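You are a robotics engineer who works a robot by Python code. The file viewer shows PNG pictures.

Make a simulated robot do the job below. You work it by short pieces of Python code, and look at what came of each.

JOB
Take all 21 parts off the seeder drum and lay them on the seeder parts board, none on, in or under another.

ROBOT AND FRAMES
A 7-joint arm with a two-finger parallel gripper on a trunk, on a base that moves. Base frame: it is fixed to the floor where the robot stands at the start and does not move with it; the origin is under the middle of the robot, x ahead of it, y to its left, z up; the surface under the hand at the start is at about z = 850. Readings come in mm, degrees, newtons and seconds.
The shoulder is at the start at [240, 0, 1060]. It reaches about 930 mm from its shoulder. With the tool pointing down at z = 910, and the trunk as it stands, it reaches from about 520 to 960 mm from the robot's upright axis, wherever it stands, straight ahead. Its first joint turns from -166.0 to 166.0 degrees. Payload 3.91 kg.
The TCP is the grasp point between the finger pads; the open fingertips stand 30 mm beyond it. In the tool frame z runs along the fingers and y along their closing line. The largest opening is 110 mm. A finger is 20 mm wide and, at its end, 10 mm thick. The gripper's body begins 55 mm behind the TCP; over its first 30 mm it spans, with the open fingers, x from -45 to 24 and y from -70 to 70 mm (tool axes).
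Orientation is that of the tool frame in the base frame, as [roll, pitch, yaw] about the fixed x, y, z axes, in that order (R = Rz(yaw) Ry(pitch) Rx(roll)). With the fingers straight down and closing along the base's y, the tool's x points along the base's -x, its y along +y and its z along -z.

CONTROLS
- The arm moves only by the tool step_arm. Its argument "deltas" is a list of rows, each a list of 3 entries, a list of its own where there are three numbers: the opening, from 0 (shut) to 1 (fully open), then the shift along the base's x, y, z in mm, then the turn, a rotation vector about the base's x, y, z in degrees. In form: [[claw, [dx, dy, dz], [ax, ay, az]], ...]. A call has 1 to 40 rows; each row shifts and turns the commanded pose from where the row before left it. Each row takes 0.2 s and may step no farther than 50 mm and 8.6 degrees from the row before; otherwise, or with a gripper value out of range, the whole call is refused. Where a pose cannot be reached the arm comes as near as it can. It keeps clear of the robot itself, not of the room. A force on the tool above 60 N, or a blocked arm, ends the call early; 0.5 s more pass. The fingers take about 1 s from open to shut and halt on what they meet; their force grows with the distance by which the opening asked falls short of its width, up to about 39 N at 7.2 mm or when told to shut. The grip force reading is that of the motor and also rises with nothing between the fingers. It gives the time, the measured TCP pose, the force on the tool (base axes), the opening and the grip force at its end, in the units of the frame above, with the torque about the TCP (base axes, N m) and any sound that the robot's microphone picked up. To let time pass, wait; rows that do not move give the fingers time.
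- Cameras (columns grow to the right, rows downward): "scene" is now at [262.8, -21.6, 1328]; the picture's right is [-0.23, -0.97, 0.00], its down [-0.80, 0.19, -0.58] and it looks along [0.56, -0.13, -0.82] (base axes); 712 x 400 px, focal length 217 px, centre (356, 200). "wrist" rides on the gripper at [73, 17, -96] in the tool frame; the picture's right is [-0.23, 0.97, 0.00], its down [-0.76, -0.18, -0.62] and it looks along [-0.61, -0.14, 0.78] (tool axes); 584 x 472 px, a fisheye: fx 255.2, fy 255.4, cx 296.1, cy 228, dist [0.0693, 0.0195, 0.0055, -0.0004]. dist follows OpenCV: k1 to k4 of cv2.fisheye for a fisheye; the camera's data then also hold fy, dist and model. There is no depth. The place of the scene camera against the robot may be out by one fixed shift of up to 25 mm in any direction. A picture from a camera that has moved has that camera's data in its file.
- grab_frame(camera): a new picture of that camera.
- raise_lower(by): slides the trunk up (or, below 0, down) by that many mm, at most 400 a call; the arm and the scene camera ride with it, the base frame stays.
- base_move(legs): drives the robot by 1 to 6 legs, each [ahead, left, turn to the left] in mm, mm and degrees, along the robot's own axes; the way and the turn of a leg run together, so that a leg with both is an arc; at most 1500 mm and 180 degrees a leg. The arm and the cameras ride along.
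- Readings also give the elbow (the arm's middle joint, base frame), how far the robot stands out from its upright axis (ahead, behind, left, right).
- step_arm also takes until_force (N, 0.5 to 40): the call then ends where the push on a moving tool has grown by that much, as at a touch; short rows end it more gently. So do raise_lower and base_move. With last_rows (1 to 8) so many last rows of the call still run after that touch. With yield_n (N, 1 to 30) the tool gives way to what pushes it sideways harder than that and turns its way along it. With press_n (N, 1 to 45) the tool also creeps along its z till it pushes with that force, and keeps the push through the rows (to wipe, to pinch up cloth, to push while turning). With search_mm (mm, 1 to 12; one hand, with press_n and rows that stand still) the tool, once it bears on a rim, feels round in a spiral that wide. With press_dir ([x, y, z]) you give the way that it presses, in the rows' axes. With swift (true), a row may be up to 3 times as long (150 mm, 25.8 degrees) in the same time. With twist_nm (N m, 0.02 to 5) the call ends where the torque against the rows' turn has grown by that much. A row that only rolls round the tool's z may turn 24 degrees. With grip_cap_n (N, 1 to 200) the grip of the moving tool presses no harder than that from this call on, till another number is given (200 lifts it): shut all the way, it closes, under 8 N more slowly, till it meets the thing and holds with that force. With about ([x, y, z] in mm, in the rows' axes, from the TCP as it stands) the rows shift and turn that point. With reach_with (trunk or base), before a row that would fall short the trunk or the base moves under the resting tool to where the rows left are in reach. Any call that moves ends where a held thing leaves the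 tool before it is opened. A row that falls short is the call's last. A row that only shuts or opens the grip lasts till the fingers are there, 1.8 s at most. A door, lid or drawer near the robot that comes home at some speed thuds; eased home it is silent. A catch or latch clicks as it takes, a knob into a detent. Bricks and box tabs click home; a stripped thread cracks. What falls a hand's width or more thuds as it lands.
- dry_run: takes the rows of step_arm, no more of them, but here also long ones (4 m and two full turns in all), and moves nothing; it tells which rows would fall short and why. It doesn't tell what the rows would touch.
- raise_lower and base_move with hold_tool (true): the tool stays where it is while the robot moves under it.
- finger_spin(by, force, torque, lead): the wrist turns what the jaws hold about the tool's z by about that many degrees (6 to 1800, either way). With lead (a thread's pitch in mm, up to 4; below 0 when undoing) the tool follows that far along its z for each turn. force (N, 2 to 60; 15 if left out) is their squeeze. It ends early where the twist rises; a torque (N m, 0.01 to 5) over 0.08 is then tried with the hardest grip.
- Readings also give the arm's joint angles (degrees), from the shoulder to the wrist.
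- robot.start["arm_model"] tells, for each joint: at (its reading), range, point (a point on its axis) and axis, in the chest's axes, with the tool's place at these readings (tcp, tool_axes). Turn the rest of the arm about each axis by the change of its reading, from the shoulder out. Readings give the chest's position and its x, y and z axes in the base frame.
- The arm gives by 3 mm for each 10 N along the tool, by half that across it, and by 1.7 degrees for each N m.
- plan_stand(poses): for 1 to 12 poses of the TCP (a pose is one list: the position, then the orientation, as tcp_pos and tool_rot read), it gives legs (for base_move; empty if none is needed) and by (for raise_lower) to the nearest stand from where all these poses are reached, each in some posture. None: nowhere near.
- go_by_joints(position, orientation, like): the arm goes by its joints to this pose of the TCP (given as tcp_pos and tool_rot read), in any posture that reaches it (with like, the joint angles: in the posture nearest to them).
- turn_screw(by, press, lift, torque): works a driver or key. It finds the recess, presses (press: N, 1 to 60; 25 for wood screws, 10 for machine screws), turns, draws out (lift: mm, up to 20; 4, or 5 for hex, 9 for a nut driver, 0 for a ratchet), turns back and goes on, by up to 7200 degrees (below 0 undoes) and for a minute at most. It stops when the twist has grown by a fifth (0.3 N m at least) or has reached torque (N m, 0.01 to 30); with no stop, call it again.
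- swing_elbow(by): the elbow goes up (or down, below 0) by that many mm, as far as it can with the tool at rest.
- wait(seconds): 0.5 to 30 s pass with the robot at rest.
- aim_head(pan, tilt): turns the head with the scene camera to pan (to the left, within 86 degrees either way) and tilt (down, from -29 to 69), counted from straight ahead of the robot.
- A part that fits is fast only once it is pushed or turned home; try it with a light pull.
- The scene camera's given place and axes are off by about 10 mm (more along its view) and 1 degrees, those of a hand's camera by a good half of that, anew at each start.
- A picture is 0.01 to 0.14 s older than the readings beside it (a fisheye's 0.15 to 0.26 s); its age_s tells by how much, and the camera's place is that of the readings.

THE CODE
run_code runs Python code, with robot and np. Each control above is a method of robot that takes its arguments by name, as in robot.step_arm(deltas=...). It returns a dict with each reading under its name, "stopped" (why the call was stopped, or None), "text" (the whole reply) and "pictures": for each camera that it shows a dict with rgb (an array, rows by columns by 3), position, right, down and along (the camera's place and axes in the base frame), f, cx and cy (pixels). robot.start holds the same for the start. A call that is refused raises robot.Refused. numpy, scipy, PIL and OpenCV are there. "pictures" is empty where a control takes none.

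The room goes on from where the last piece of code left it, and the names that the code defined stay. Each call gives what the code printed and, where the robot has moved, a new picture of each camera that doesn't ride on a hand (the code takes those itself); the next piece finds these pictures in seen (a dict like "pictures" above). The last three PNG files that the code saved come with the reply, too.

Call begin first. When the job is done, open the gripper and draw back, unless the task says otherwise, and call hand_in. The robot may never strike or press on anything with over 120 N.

Request:
begin()

```text
The code runs in /workdir/runs/start0.
time_s: 0.0
tcp_pos: [540.9, -130.1, 1108.9]
tool_rot: [180.0, -0.1, 180.0]
contact_force: [-0.3, -0.7, 0.4]
ft_torque: [-0.03, 0.01, 0.05]
width: 109.9
finger_force: 0.1
joint angles: [-43.8, 109.2, 56.6, 121.3, 55.1, 105.8, 91.7]
elbow: [500.7, 210.2, 1198.1]
trunk travel left (down, up): [-575.0, 107.0]
robot x, y, heading: [1.4, -0.5, 0.2]
stands out: [596.0, 340.0, 340.0, 340.0]
chest position: [139.4, -0.5, 1059.9]
chest axes: [[1.0, 0.0, 0.0], [0.0, 1.0, 0.0], [0.0, 0.0, 1.0]]
head pan, tilt: [-13.1, 54.9]
at 0 s; pictures: scene
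```

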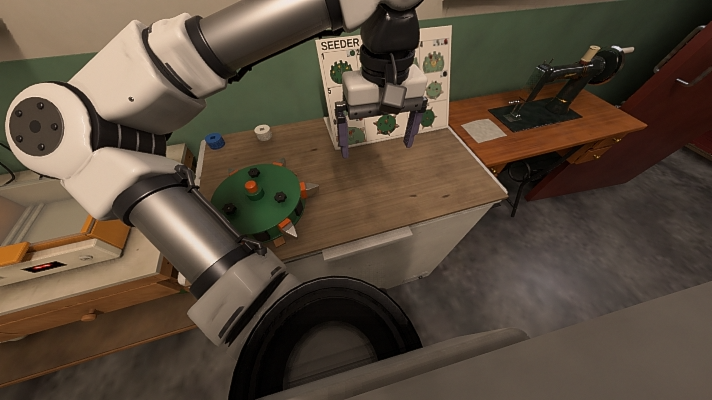

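```python
from PIL import Image
import cv2
print({k:v for k,v in robot.start.items() if k not in ('pictures',)})
r=robot.grab_frame(camera='wrist')
print(r.keys())
p=r['pictures']['wrist']
print({k:v for k,v in p.items() if k!='rgb'})
Image.fromarray(p['rgb']).resize((1168,944),Image.LANCZOS).save('w.png')
p=robot.start['pictures']['scene']
print({k:v for k,v in p.items() if k!='rgb'})
Image.fromarray(p['rgb']).resize((1424*1,800),Image.LANCZOS).save('s.png')
```

```text
{'stopped': None, 'text': 'time_s: 0.0\ntcp_pos: [540.9, -130.1, 1108.9]\ntool_rot: [180.0, -0.1, 180.0]\ncontact_force: [-0.3, -0.7, 0.4]\nft_torque: [-0.03, 0.01, 0.05]\nwidth: 109.9\nfinger_force: 0.1\njoint angles: [-43.8, 109.2, 56.6, 121.3, 55.1, 105.8, 91.7]\nelbow: [500.7, 210.2, 1198.1]\ntrunk travel left (down, up): [-575.0, 107.0]\nrobot x, y, heading: [1.4, -0.5, 0.2]\nstands out: [596.0, 340.0, 340.0, 340.0]\nchest position: [139.4, -0.5, 1059.9]\nchest axes: [[1.0, 0.0, 0.0], [0.0, 1.0, 0.0], [0.0, 0.0, 1.0]]\nhead pan, tilt: [-13.1, 54.9]', 'time_s': 0.0, 'tcp_pos': [540.9, -130.1, 1108.9], 'tool_rot': [180.0, -0.1, 180.0], 'contact_force': [-0.3, -0.7, 0.4], 'ft_torque': [-0.03, 0.01, 0.05], 'width': 109.9, 'finger_force': 0.1, 'joint angles': [-43.8, 109.2, 56.6, 121.3, 55.1, 105.8, 91.7], 'elbow': [500.7, 210.2, 1198.1], 'trunk travel left (down, up)': [-575.0, 107.0], 'robot x, y, heading': [1.4, -0.5, 0.2], 'stands out': [596.0, 340.0, 340.0, 340.0], 'chest position': [139.4, -0.5, 1059.9], 'chest axes': [[1.0, 0.0, 0.0], [0.0, 1.0, 0.0], [0.0, 0.0, 1.0]], 'head pan, tilt': [-13.1, 54.9], 'arm_model': {'at': [-43.81, 109.2, 56.62, 121.33, 55.08, 105.8, 91.66], 'range': [[-164.0, 164.0], [-66.0, 124.0], [-147.0, 147.0], [2.0, 147.0], [-164.0, 164.0], [-115.0, 115.0], [-172.0, 172.0]],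 'point': [[100.0, 0.0, 100.0], [100.0, 0.0, 0.0], [173.6, 70.6, 35.5], [361.1, 209.7, 136.7], [393.1, 105.3, 187.6], [399.9, -130.2, 254.3], [400.0, -130.2, 184.3]], 'axis': [[0.0, 0.0, -1.0], [0.6923, -0.7216, 0.0], [0.6815, 0.6538, 0.3288], [0.579, -0.2069, -0.7886], [0.0279, -0.9617, 0.2728], [0.9996, 0.0291, 0.0004], [0.0004, -0.0005, -1.0]], 'slides': [False, False, False, False, False, False, False], 'tcp': [400.0, -130.3, 49.3], 'tool_axes': [[-1.0, -0.0001, -0.0004], [-0.0001, 1.0, -0.0005], [0.0004, -0.0005, -1.0]]}}
dict_keys(['stopped', 'text', 'taken', 'pictures'])
{'position': array([ 469. , -112.2, 1205.7]), 'right': array([ 2.267e-01,  9.740e-01, -6.000e-04]), 'down': array([ 0.7614, -0.1768,  0.6237]), 'along': array([ 0.6074, -0.1419, -0.7817]), 'f': 255.2, 'cx': 296.1, 'cy': 228.0, 'fy': 255.4, 'dist': array([ 0.0693,  0.0195,  0.0055, -0.0004]), 'model': 'fisheye', 'age_s': 0.212}
{'position': array([ 262.8,  -21.6, 1328. ]), 'right': array([-0.2271, -0.9739,  0.    ]), 'down': array([-0.7964,  0.1857, -0.5755]), 'along': array([ 0.5604, -0.1307, -0.8178]), 'f': 217.0, 'cx': 356.0, 'cy': 200.0, 'age_s': 0.031}
at 0 s; pictures: w.png, s.png
```

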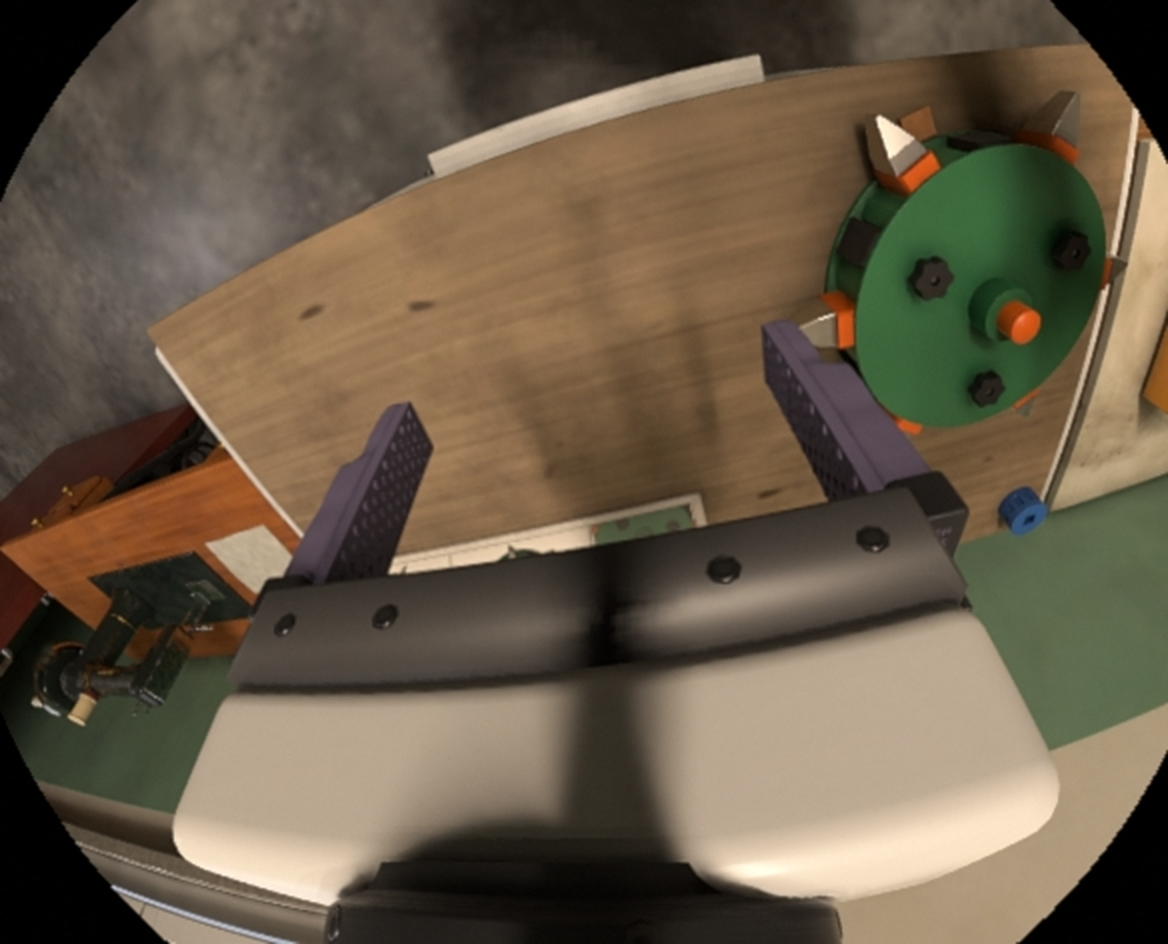

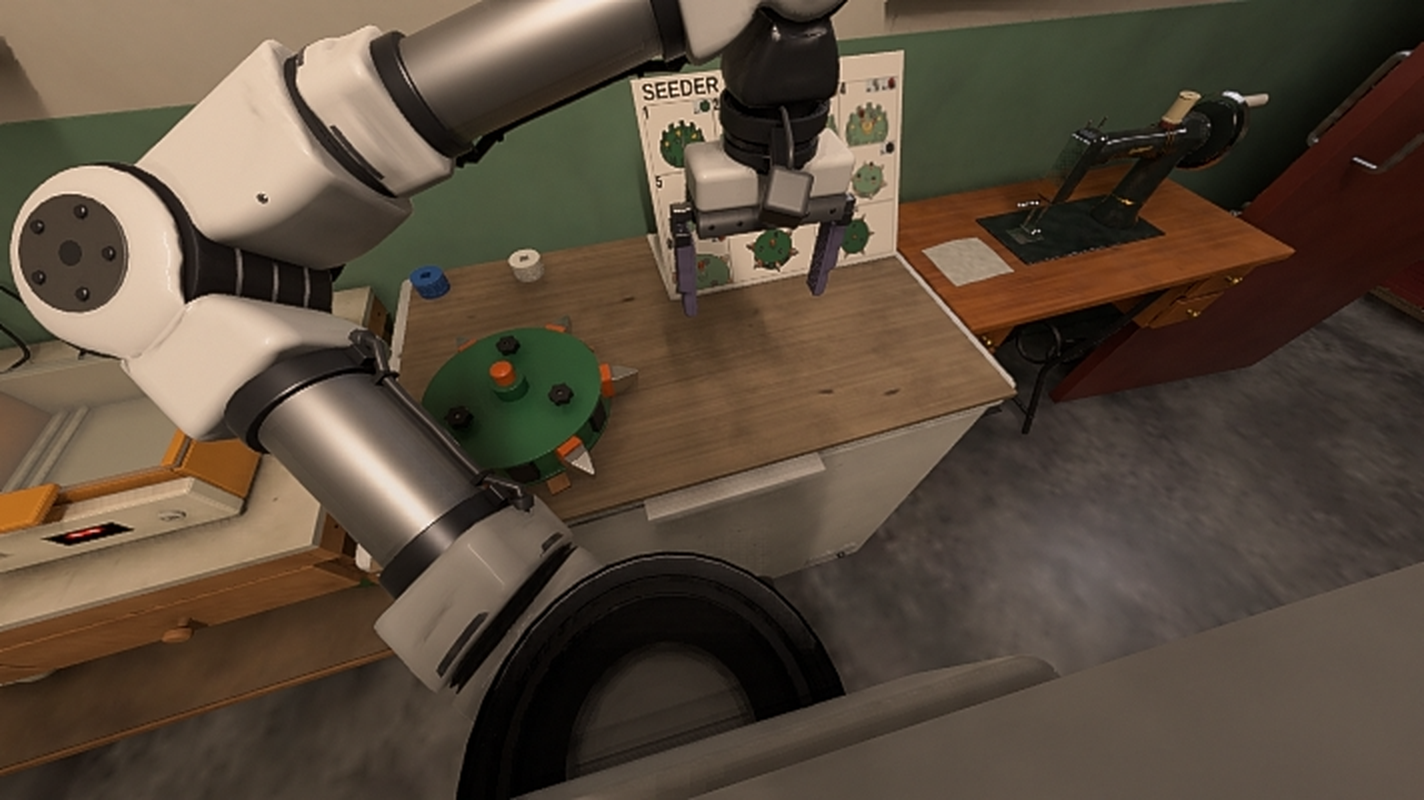

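```python
from scipy.spatial.transform import Rotation as Rot
import time
S={'last':robot.start}
def Rm(rpy): return Rot.from_euler('xyz',rpy,degrees=True).as_matrix()
def rpy(R): return Rot.from_matrix(R).as_euler('xyz',degrees=True)
def Rz(a): return Rot.from_euler('z',a,degrees=True).as_matrix()
def Ry(a): return Rot.from_euler('y',a,degrees=True).as_matrix()
def Rx(a): return Rot.from_euler('x',a,degrees=True).as_matrix()
R0=Rm([180,0,180])
def Rdown(yaw=0): return Rz(yaw)@R0
S['claw']=1.0
def upd(r):
    if 'tcp_pos' in r: S['last']=r
    return r
def pos(): return np.array(S['last']['tcp_pos'],float)
def rot(): return Rm(S['last']['tool_rot'])
def brief(r):
    print('t',r['time_s'],'pos',r['tcp_pos'],'rot',r['tool_rot'],'F',r['contact_force'],'T',r['ft_torque'],'w',r['width'],'ff',r['finger_force'],'stop',r['stopped'],'q',r['joint angles'])
    for l in r['text'].split('\n'):
        k=l.split(':')[0]
        if k not in ('time_s','tcp_pos','tool_rot','contact_force','ft_torque','width','finger_force','joint angles','elbow','trunk travel left (down, up)','robot x, y, heading','stands out','chest position','chest axes','head pan, tilt'):
            print('   >>',l)
def rows_to(p,R,claw,step=30,astep=7,p0=None,R0_=None):
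    p0=pos() if p0 is None else p0
    Rc=rot() if R0_ is None else R0_
    d=np.array(p,float)-p0
    rv=Rot.from_matrix(R@Rc.T).as_rotvec(degrees=True)
    n=int(max(1,np.ceil(np.linalg.norm(d)/step),np.ceil(np.linalg.norm(rv)/astep)))
    return [[claw,(d/n).tolist(),(rv/n).tolist()] for _ in range(n)]
def ray(pic,u,v):
    if pic.get('model')=='fisheye':
        K=np.array([[pic['f'],0,pic['cx']],[0,pic['fy'],pic['cy']],[0,0,1]])
        x=(u-pic['cx'])/pic['f']; y=(v-pic['cy'])/pic['fy']
        td=np.hypot(x,y); th=td; k=pic['dist']
        for _ in range(20):
            f=th*(1+k[0]*th**2+k[1]*th**4+k[2]*th**6+k[3]*th**8)-td
            df=1+3*k[0]*th**2+5*k[1]*th**4+7*k[2]*th**6+9*k[3]*th**8
            th-=f/df
        s=np.sin(th)/td if td>1e-9 else 1
        d=np.array(pic['right'])*x*s+np.array(pic['down'])*y*s+np.array(pic['along'])*np.cos(th)
    else:
        d=np.array(pic['along'])+np.array(pic['right'])*(u-pic['cx'])/pic['f']+np.array(pic['down'])*(v-pic['cy'])/pic['f']
    return np.array(pic['position'],float),d/np.linalg.norm(d)
def hit(pic,u,v,z):
    o,d=ray(pic,u,v); return o+d*(z-o[2])/d[2]
def proj(pic,P):
    P=np.atleast_2d(np.array(P,float))-np.array(pic['position'])
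    x=P@np.array(pic['right']); y=P@np.array(pic['down']); z=P@np.array(pic['along'])
    if pic.get('model')=='fisheye':
        r=np.hypot(x,y); th=np.arctan2(r,z); k=pic['dist']
        td=th*(1+k[0]*th**2+k[1]*th**4+k[2]*th**6+k[3]*th**8)
        s=td/np.maximum(r,1e-9)
        return np.stack([pic['cx']+pic['f']*x*s,pic['cy']+pic['fy']*y*s],1)
    return np.stack([pic['cx']+pic['f']*x/z,pic['cy']+pic['f']*y/z],1)
def tri(obs):
    A=np.zeros((3,3));b=np.zeros(3);rs=[]
    for pic,u,v in obs:
        o,d=ray(pic,u,v);M=np.eye(3)-np.outer(d,d);A+=M;b+=M@o;rs.append((o,M))
    P=np.linalg.solve(A,b)
    return P,[round(float(np.linalg.norm(M@(P-o))),1) for o,M in rs]
PICS={}
def grab(name=None,cam='wrist',save=True,scale=2):
    p=robot.grab_frame(camera=cam)['pictures'][cam]
    if name:
        PICS[name]=p
        if save: Image.fromarray(p['rgb']).resize((p['rgb'].shape[1]*scale,p['rgb'].shape[0]*scale),Image.LANCZOS).save(name+'.png')
    return p
def rectify(pic,O,ex,ey,W,H,s):
    # picture of the plane O+ex*col/s+ey*row/s
    cc,rr=np.meshgrid(np.arange(W),np.arange(H))
    P=np.array(O,float)+cc.reshape(-1,1)*np.array(ex)/s+rr.reshape(-1,1)*np.array(ey)/s
    uv=proj(pic,P).astype(np.float32).reshape(H,W,2)
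    return cv2.remap(pic['rgb'],uv[...,0],uv[...,1],cv2.INTER_CUBIC)
def move(p=None,R=None,claw=None,step=30,astep=7,quiet=False,hold=0,**kw):
    if claw is not None: S['claw']=claw
    p=pos() if p is None else p
    R=rot() if R is None else R
    rows=rows_to(p,R,S['claw'],step,astep)+[[S['claw'],[0,0,0],[0,0,0]]]*hold
    for i in range(0,len(rows),40):
        r=upd(robot.step_arm(deltas=rows[i:i+40],**kw))
        if r['stopped']: break
    if not quiet or r['stopped']: brief(r)
    return r
def dry(p,R):
    d=np.array(p,float)-pos(); rv=Rot.from_matrix(R@rot().T).as_rotvec(degrees=True)
    n=8
    r=robot.dry_run(deltas=[[S['claw'],(d/n).tolist(),(rv/n).tolist()]]*n)
    print(r['text'])
dry([660,-280,1100],Ry(-55)@R0)
print((Ry(-55)@R0)[:,2])
```

```text
every row is in reach
[ 8.19152044e-01  1.22464680e-16 -5.73576436e-01]
at 0 s; pictures: scene
```

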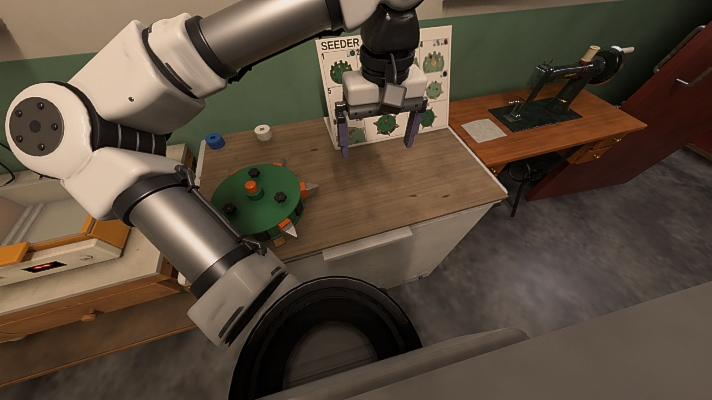

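```python
move([680,-280,1120],Ry(-50)@R0)
time.sleep(0.4)
p=grab('sh1',save=False)
Image.fromarray(p['rgb'][::-1,::-1]).resize((1168,944),Image.LANCZOS).save('sh1.png')
```

```text
t 2.1 pos [678.2, -280.0, 1121.6] rot [-179.9, 50.2, -179.8] F [0.2, 0.5, 1.0] T [0.02, 0.0, 0.02] w 109.9 ff 0.0 stop None q [-19.9, 114.3, 73.6, 116.1, 111.2, 99.9, 85.3]
   >> joints allow a turn about the tool's z of: [90.0, -260.0]
at 2 s; pictures: scene, sh1.png
```

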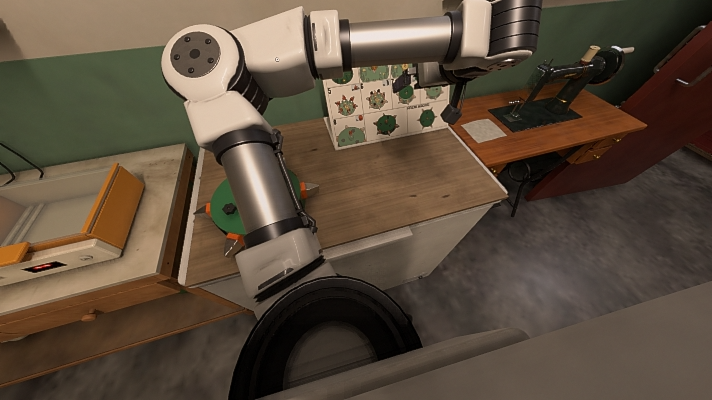

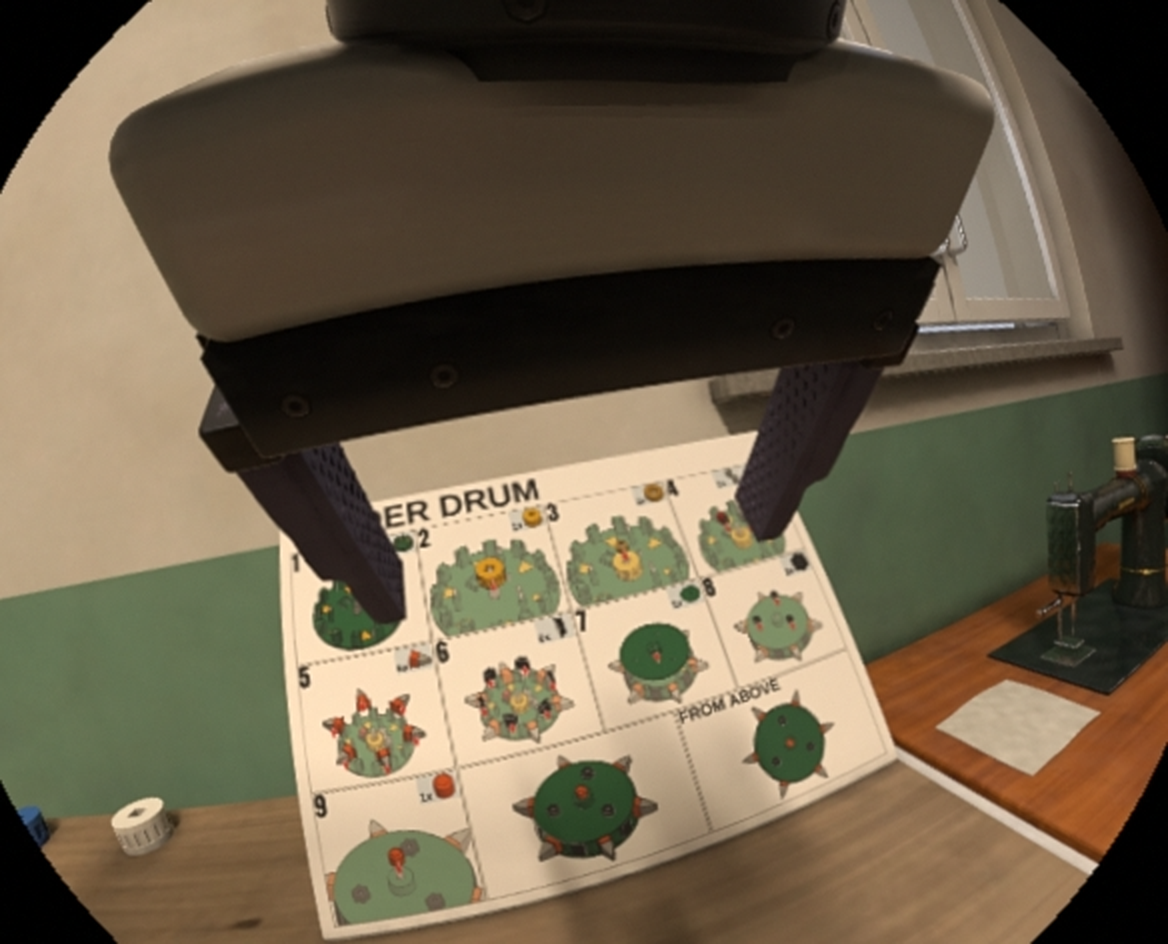

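```python
p=PICS['sh1']; s0=robot.start['pictures']['scene']
def fl(x,y): return 583-(x-0.5)/2, 471-(y-0.5)/2
BL=hit(p,*fl(325,940),850); BR=hit(p,*fl(897,757),850)
print(BL,BR,hit(s0,335,149,850),hit(s0,449,127,850))
print(tri([(p,*fl(325,940)),(s0,335,149.5)]),tri([(p,*fl(897,757)),(s0,448,127)]))
print(tri([(p,*fl(280,520)),(s0,316,40)]),tri([(p,*fl(765,431)),(s0,452,25)]))
```

```text
[830.4354125  -83.14941187 850.        ] [ 863.027559   -531.47142738  850.        ] [801.73179153 -77.69247725 850.        ] [ 822.57491951 -489.1528999   850.        ]
(array([832.32381401, -78.7436949 , 833.92977081]), [10.0, 10.0]) (array([1067.72921257, -700.26459218,  652.3270572 ]), [16.2, 16.2])
(array([ 943.7127258 ,  -79.65898499, 1116.33755712]), [15.1, 15.1]) (array([ 885.45690359, -437.40129391, 1128.41522491]), [11.9, 11.9])
at 2 s; pictures: none, as the robot has not moved
```

```python
def flipsave(name,scale=2,box=None):
    im=Image.fromarray(PICS[name]['rgb'][::-1,::-1])
    if box: im=im.crop(box)
    im.resize((im.width*scale,im.height*scale),Image.LANCZOS).save(name+'.png')
move([770,-170,1120],Ry(-45)@R0)
time.sleep(0.5); grab('sh2',save=False); flipsave('sh2',3,(80,170,520,472))
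move([770,-370,1120],Ry(-45)@R0)
time.sleep(0.5); grab('sh3',save=False); flipsave('sh3',3,(80,170,520,472))
```

```text
t 3.6 pos [771.8, -170.6, 1119.3] rot [-179.9, 44.8, 180.0] F [-0.4, 0.2, 0.0] T [0.03, -0.03, 0.05] w 109.9 ff 0.1 stop None q [-35.8, 108.1, 70.7, 110.4, 109.8, 90.5, 104.7]
   >> joints allow a turn about the tool's z of: [70.0, -290.0]
t 5.5 pos [768.9, -369.2, 1119.8] rot [180.0, 45.0, -179.8] F [-0.2, -0.5, -0.6] T [0.0, 0.0, 0.02] w 109.9 ff 0.0 stop None q [-2.9, 112.2, 82.4, 86.8, 113.0, 93.7, 97.9]
   >> joints allow a turn about the tool's z of: [70.0, -290.0]
at 6 s; pictures: scene, sh2.png, sh3.png
```

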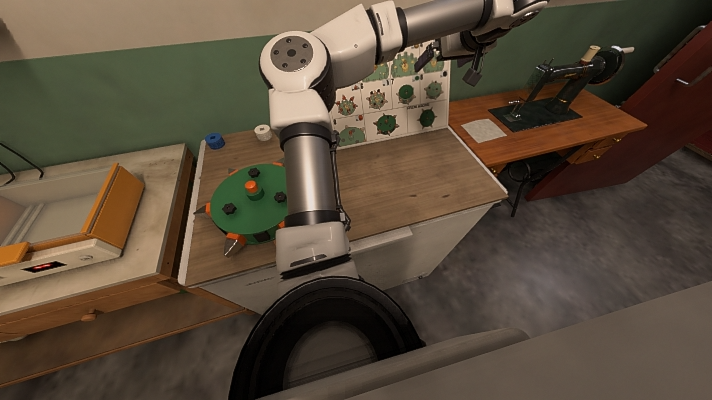

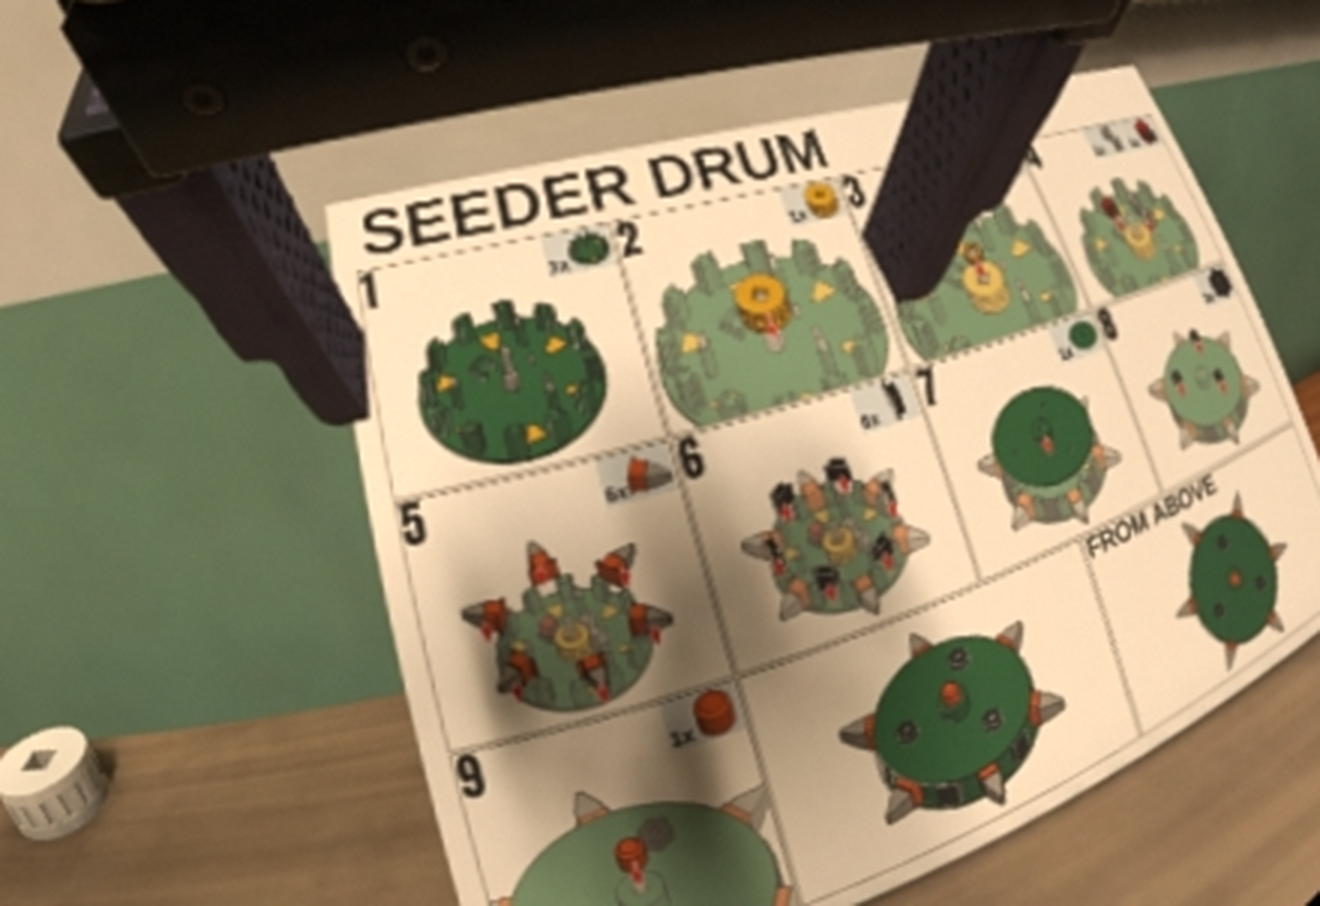

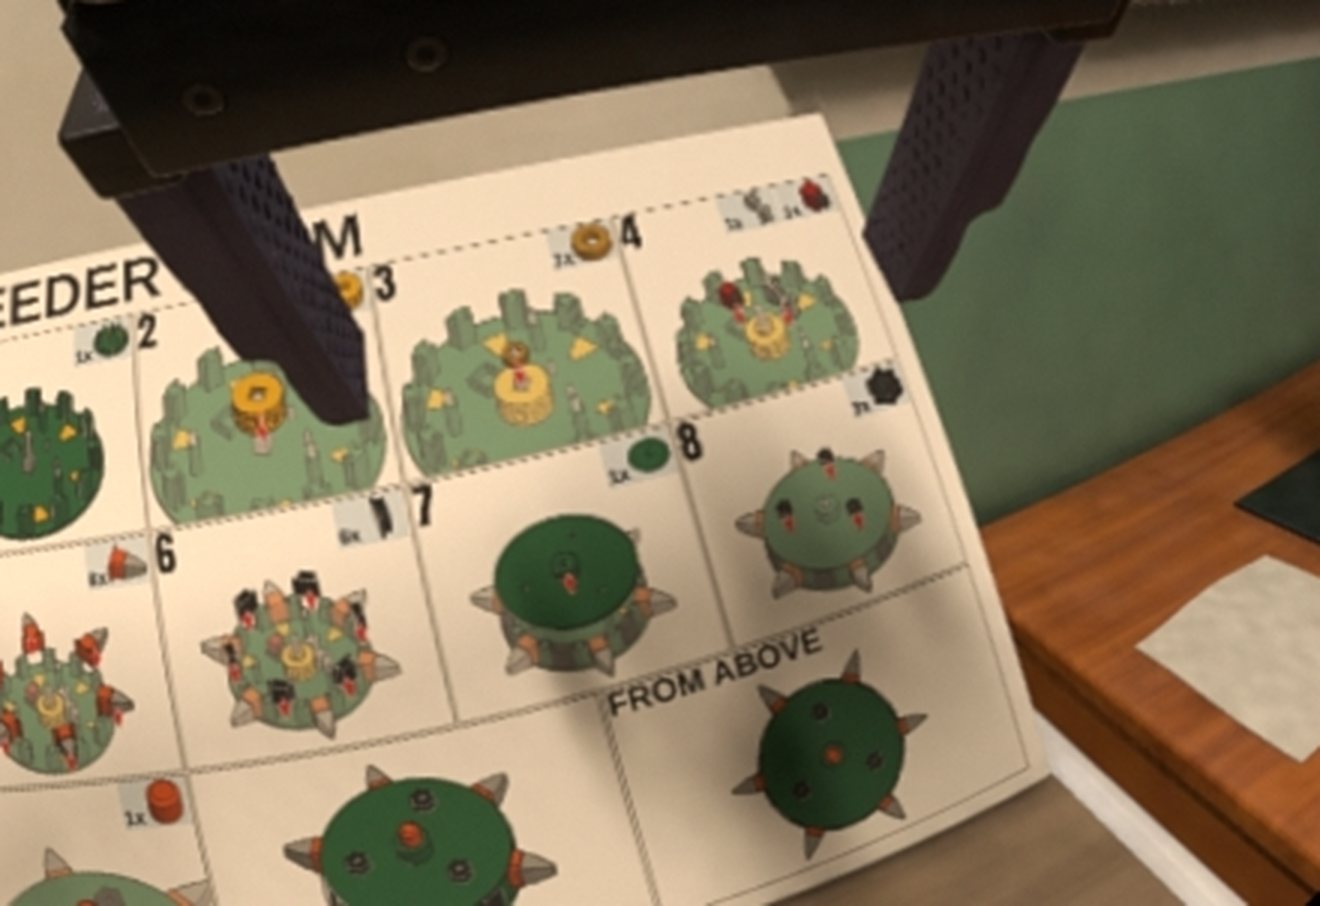

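```python
move([640,-200,1130],R0)
time.sleep(0.5); grab('a0',save=False); flipsave('a0')
move([600,60,1100],R0)
time.sleep(0.5); grab('a1',save=False); flipsave('a1')
move([660,140,1060],R0)
time.sleep(0.5); grab('a2',save=False); flipsave('a2')
```

```text
t 7.7 pos [638.8, -199.8, 1129.4] rot [-179.6, 0.4, 179.6] F [-1.2, -0.4, 0.3] T [-0.03, 0.0, 0.01] w 109.9 ff 0.1 stop None q [-27.0, 109.7, 64.5, 98.5, 65.5, 110.0, 100.0]
   >> joints allow a turn about the tool's z of: [70.0, -280.0]
t 9.9 pos [602.6, 58.7, 1099.9] rot [-179.8, 0.0, 180.0] F [1.1, 1.3, 0.7] T [-0.03, 0.0, 0.02] w 109.9 ff 0.1 stop None q [-71.9, 106.9, 60.5, 116.2, 60.4, 107.0, 126.6]
   >> joints allow a turn about the tool's z of: [50.0, -40.0]
t 11.2 pos [657.9, 141.1, 1059.3] rot [179.7, -0.2, 179.9] F [-1.1, -0.1, 0.2] T [-0.01, 0.01, 0.04] w 109.9 ff 0.1 stop None q [-74.6, 104.9, 70.0, 106.7, 69.6, 104.3, 142.7]
   >> joints allow a turn about the tool's z of: [30.0, -70.0]
at 11 s; pictures: scene, a0.png, a1.png, a2.png
```

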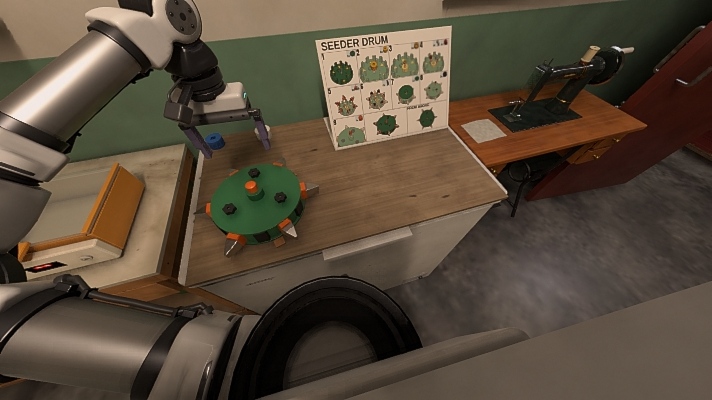

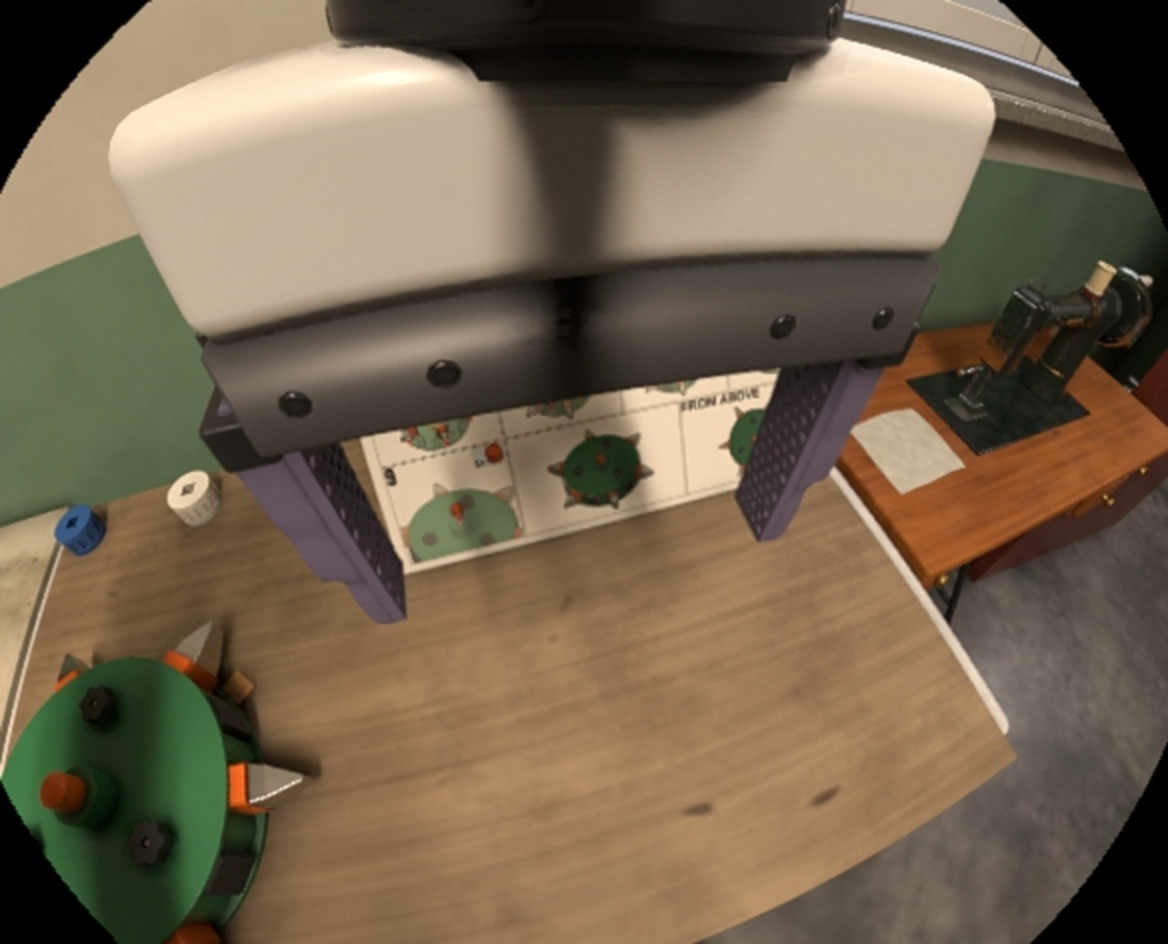

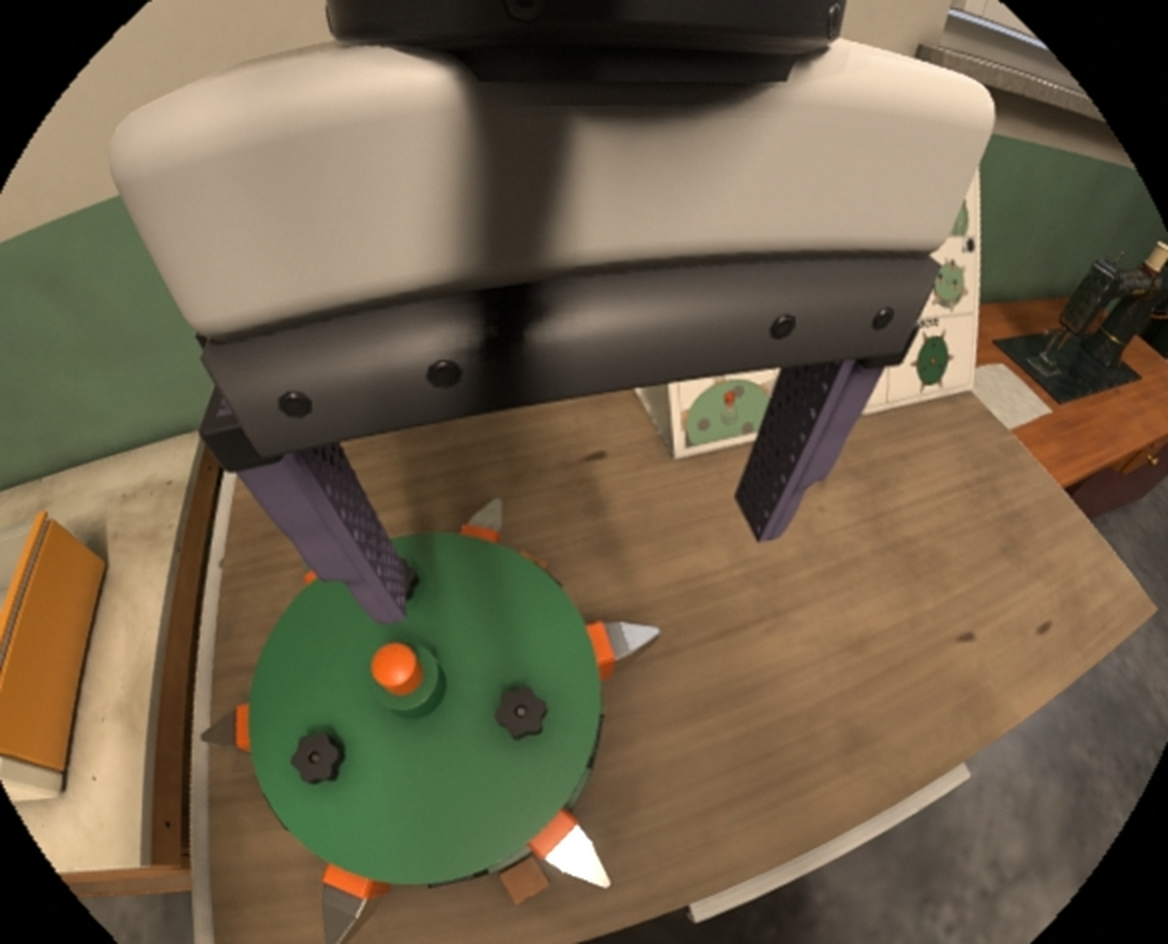

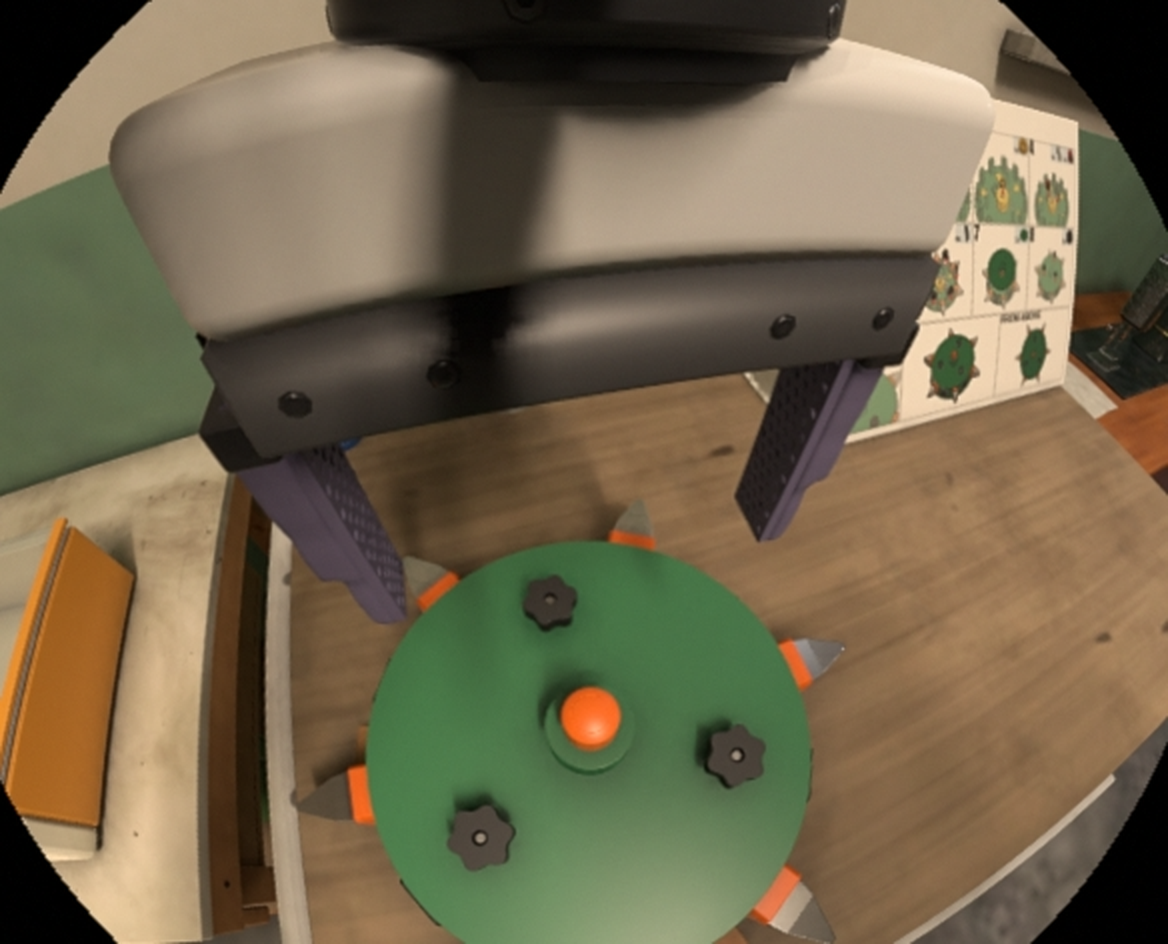

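```python
r=upd(robot.raise_lower(by=100)); brief(r); print(r['trunk travel left (down, up)'])
for nm,pan in (('hl',86),('hr',-86)):
    r=upd(robot.aim_head(pan=pan,tilt=55))
    grab(nm,cam='scene')
r=upd(robot.aim_head(pan=-5,tilt=50))
```

```text
t 13.0 pos [658.8, 141.8, 1158.6] rot [179.6, -0.1, -179.8] F [0.9, -0.1, -0.2] T [-0.03, -0.01, -0.01] w 109.9 ff 0.2 stop None q [-74.7, 105.5, 70.0, 106.4, 69.2, 104.2, 142.9]
[-675.0, 7.0]
at 20 s; pictures: scene, hl.png, hr.png
```

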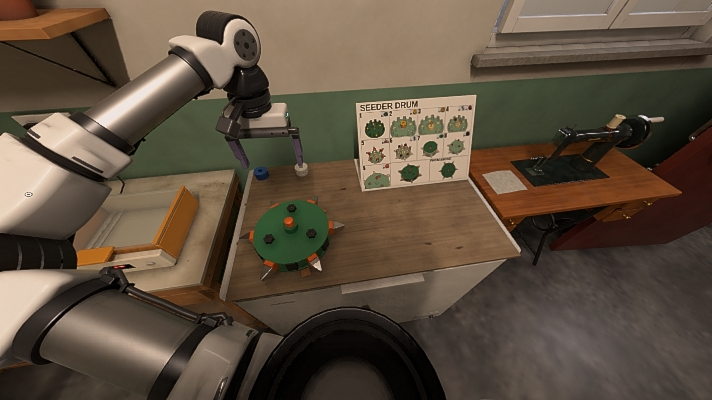

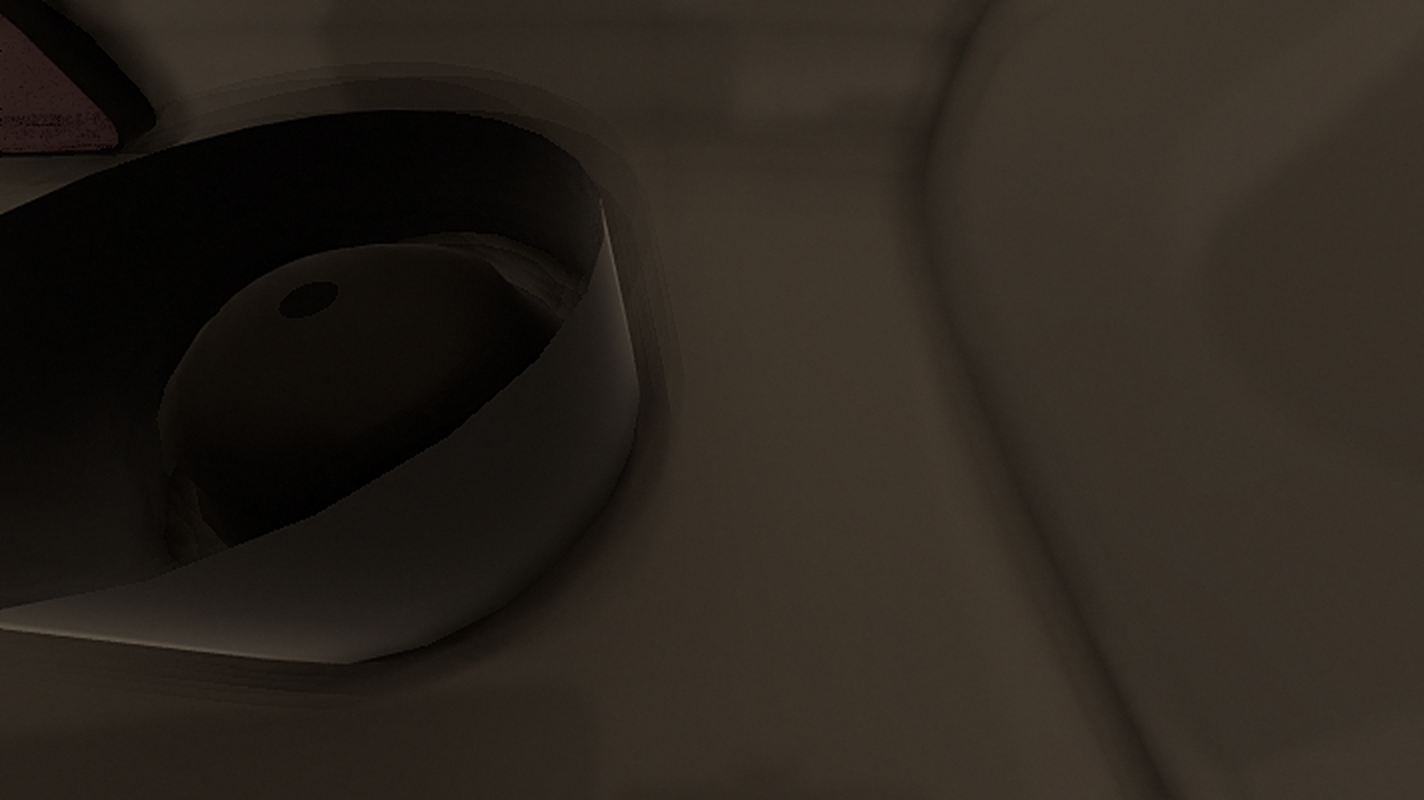

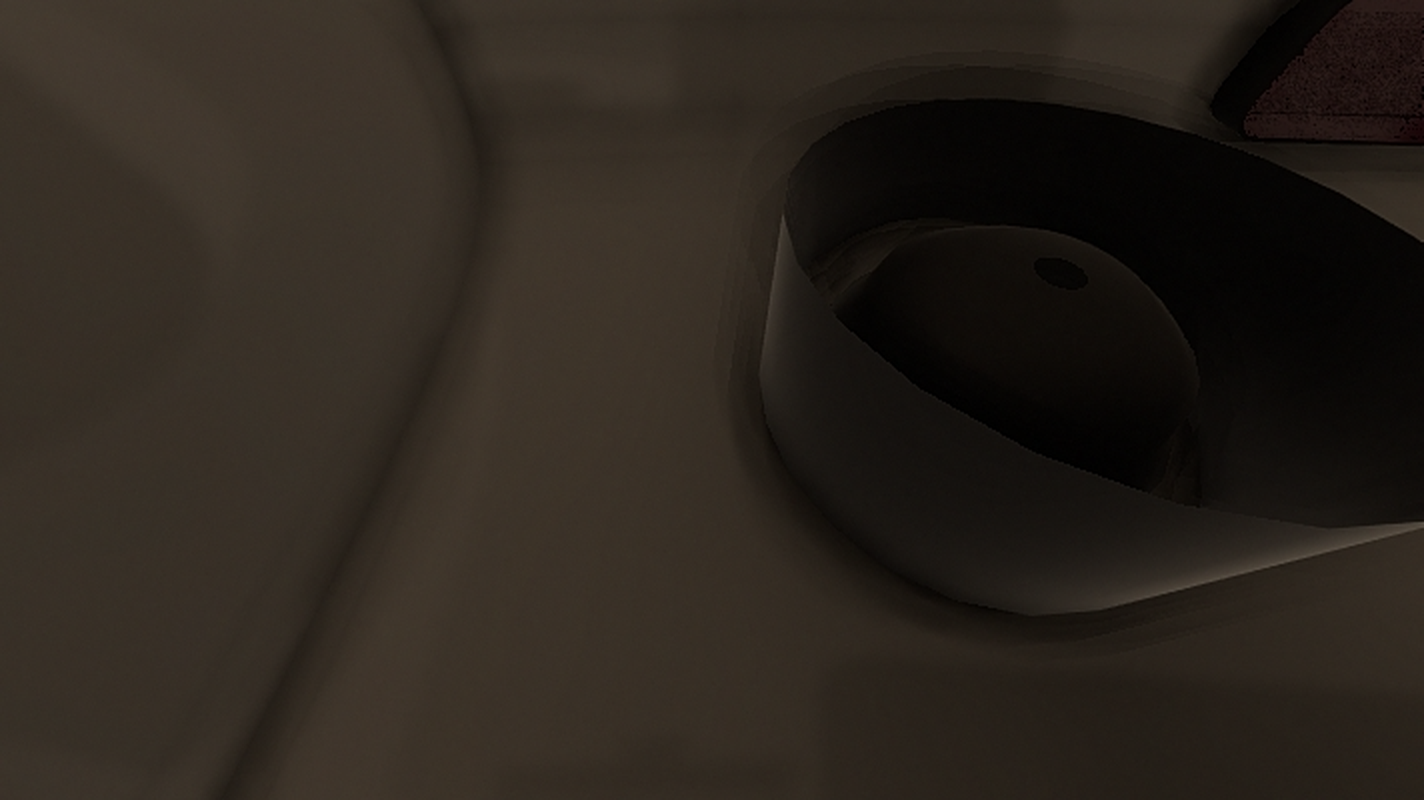

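```python
print(S['last']['text'])
poses=[]
for a in range(0,360,30):
    c=np.array([595,135])+105*np.array([np.cos(np.radians(a)),np.sin(np.radians(a))])
    poses.append([c[0],c[1],915,*rpy(Rdown(((a+90)%180)-90))])
print(robot.plan_stand(poses=[[float(x) for x in p] for p in poses])['text'])
for p in poses:
    print(np.round(p)); dry(p[:3],Rm(p[3:]))
```

```text
time_s: 20.1
tcp_pos: [658.7, 141.8, 1159.1]
tool_rot: [179.6, -0.1, -179.8]
contact_force: [-0.1, 0.0, 0.5]
ft_torque: [0.04, -0.02, -0.03]
width: 109.9
finger_force: 0.0
joint angles: [-74.7, 105.6, 70.0, 106.4, 69.1, 104.2, 142.9]
elbow: [362.7, 321.7, 1265.7]
trunk travel left (down, up): [-675.0, 7.0]
robot x, y, heading: [1.4, -0.5, 0.2]
stands out: [710.0, 340.0, 394.0, 340.0]
chest position: [140.4, 0.2, 1156.5]
chest axes: [[1.0, 0.0, 0.0], [0.0, 1.0, 0.0], [0.0, 0.0, 1.0]]
head pan, tilt: [-5.1, 50.0]
legs: []
by: 0.0
[700. 135. 915. 180.   0. 180.]
every row is in reach
[ 686.  188.  915.  180.    0. -150.]
every row is in reach
[ 648.  226.  915. -180.    0. -120.]
every row is in reach
[595. 240. 915. 180.   0.  90.]
would fall short: row 3, 4, 5, 6, 7, 8 (row 3: joint 6, 7 at its end (1 is at the shoulder); short by 13.0 mm and 4.0 degrees; another posture of the arm reaches the last pose; with reach_with the robot looks for a place from which the rows are in reach)
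[542. 226. 915. 180.   0. 120.]
would fall short: row 4, 5, 6, 7, 8 (row 4: joint 6, 7 at its end (1 is at the shoulder); short by 3.0 mm and 1.0 degrees; another posture of the arm reaches the last pose; with reach_with the robot looks for a place from which the rows are in reach)
[504. 188. 915. 180.   0. 150.]
would fall short: row 8 (row 8: joint 7 at its end (1 is at the shoulder); short by 22.0 mm and 3.0 degrees; another posture of the arm reaches the last pose; with reach_with the robot looks for a place from which the rows are in reach)
[490. 135. 915. 180.   0. 180.]
every row is in reach
[ 504.   82.  915.  180.    0. -150.]
every row is in reach
[ 542.   44.  915. -180.    0. -120.]
every row is in reach
[595.  30. 915. 180.   0.  90.]
would fall short: row 4, 5, 6, 7, 8 (row 4: joint 6, 7 at its end (1 is at the shoulder); short by 3.0 mm and 1.0 degrees; another posture of the arm reaches the last pose; with reach_with the robot looks for a place from which the rows are in reach)
[648.  44. 915. 180.   0. 120.]
would fall short: row 6, 7, 8 (row 6: joint 7 at its end (1 is at the shoulder); short by 7.0 mm and 2.0 degrees; another posture of the arm reaches the last pose; with reach_with the robot looks for a place from which the rows are in reach)
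[686.  82. 915. 180.   0. 150.]
every row is in reach
at 20 s; pictures: scene
```

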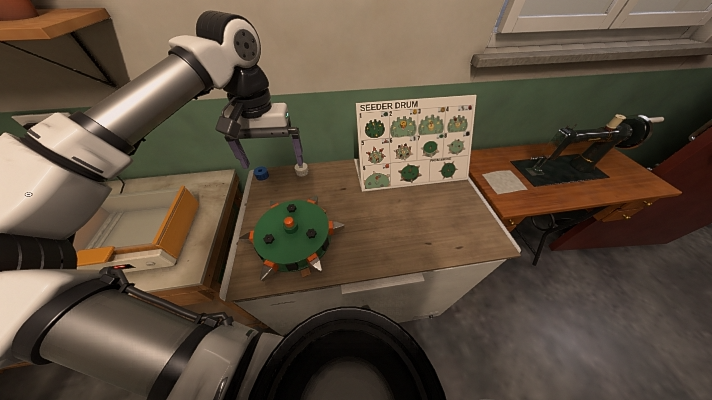

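```python
a0,a1,a2=PICS['a0'],PICS['a1'],PICS['a2']
print('cap',tri([(a0,*fl(58,792)),(a1,*fl(395,665)),(a2,*fl(591,716))]))
print('k1',tri([(a0,*fl(148,843)),(a1,*fl(520,712)),(a2,*fl(737,756))]))
print('k2',tri([(a1,*fl(315,758)),(a2,*fl(480,838))]))
print('k3',tri([(a0,*fl(95,704)),(a2,*fl(550,600))]))
print('tip',tri([(a0,*fl(304,778)),(a1,*fl(659,632)),(a2,*fl(844,648))]))
print('knot',tri([(a0,*fl(698,809)),(a1,*fl(965,637)),(a2,*fl(1103,637))]))
for y in (45,90,135,179):
    dry([600,135,1030],Rdown(y))
```

```text
cap (array([632.30419484, 144.36896856, 936.8867424 ]), [3.9, 5.4, 4.1])
k1 (array([601.45542811,  83.30163492, 914.58379577]), [3.2, 5.5, 4.3])
k2 (array([592.96650213, 197.41682526, 931.293809  ]), [2.9, 2.9])
k3 (array([699.59177572, 145.10134193, 915.02885334]), [2.9, 2.9])
tip (array([641.08496561, -13.43364363, 881.81517232]), [3.0, 5.1, 3.9])
knot (array([ 572.39268523, -269.9746681 ,  849.63672697]), [3.0, 3.8, 3.4])
every row is in reach
every row is in reach
every row is in reach
every row is in reach
at 20 s; pictures: scene
```

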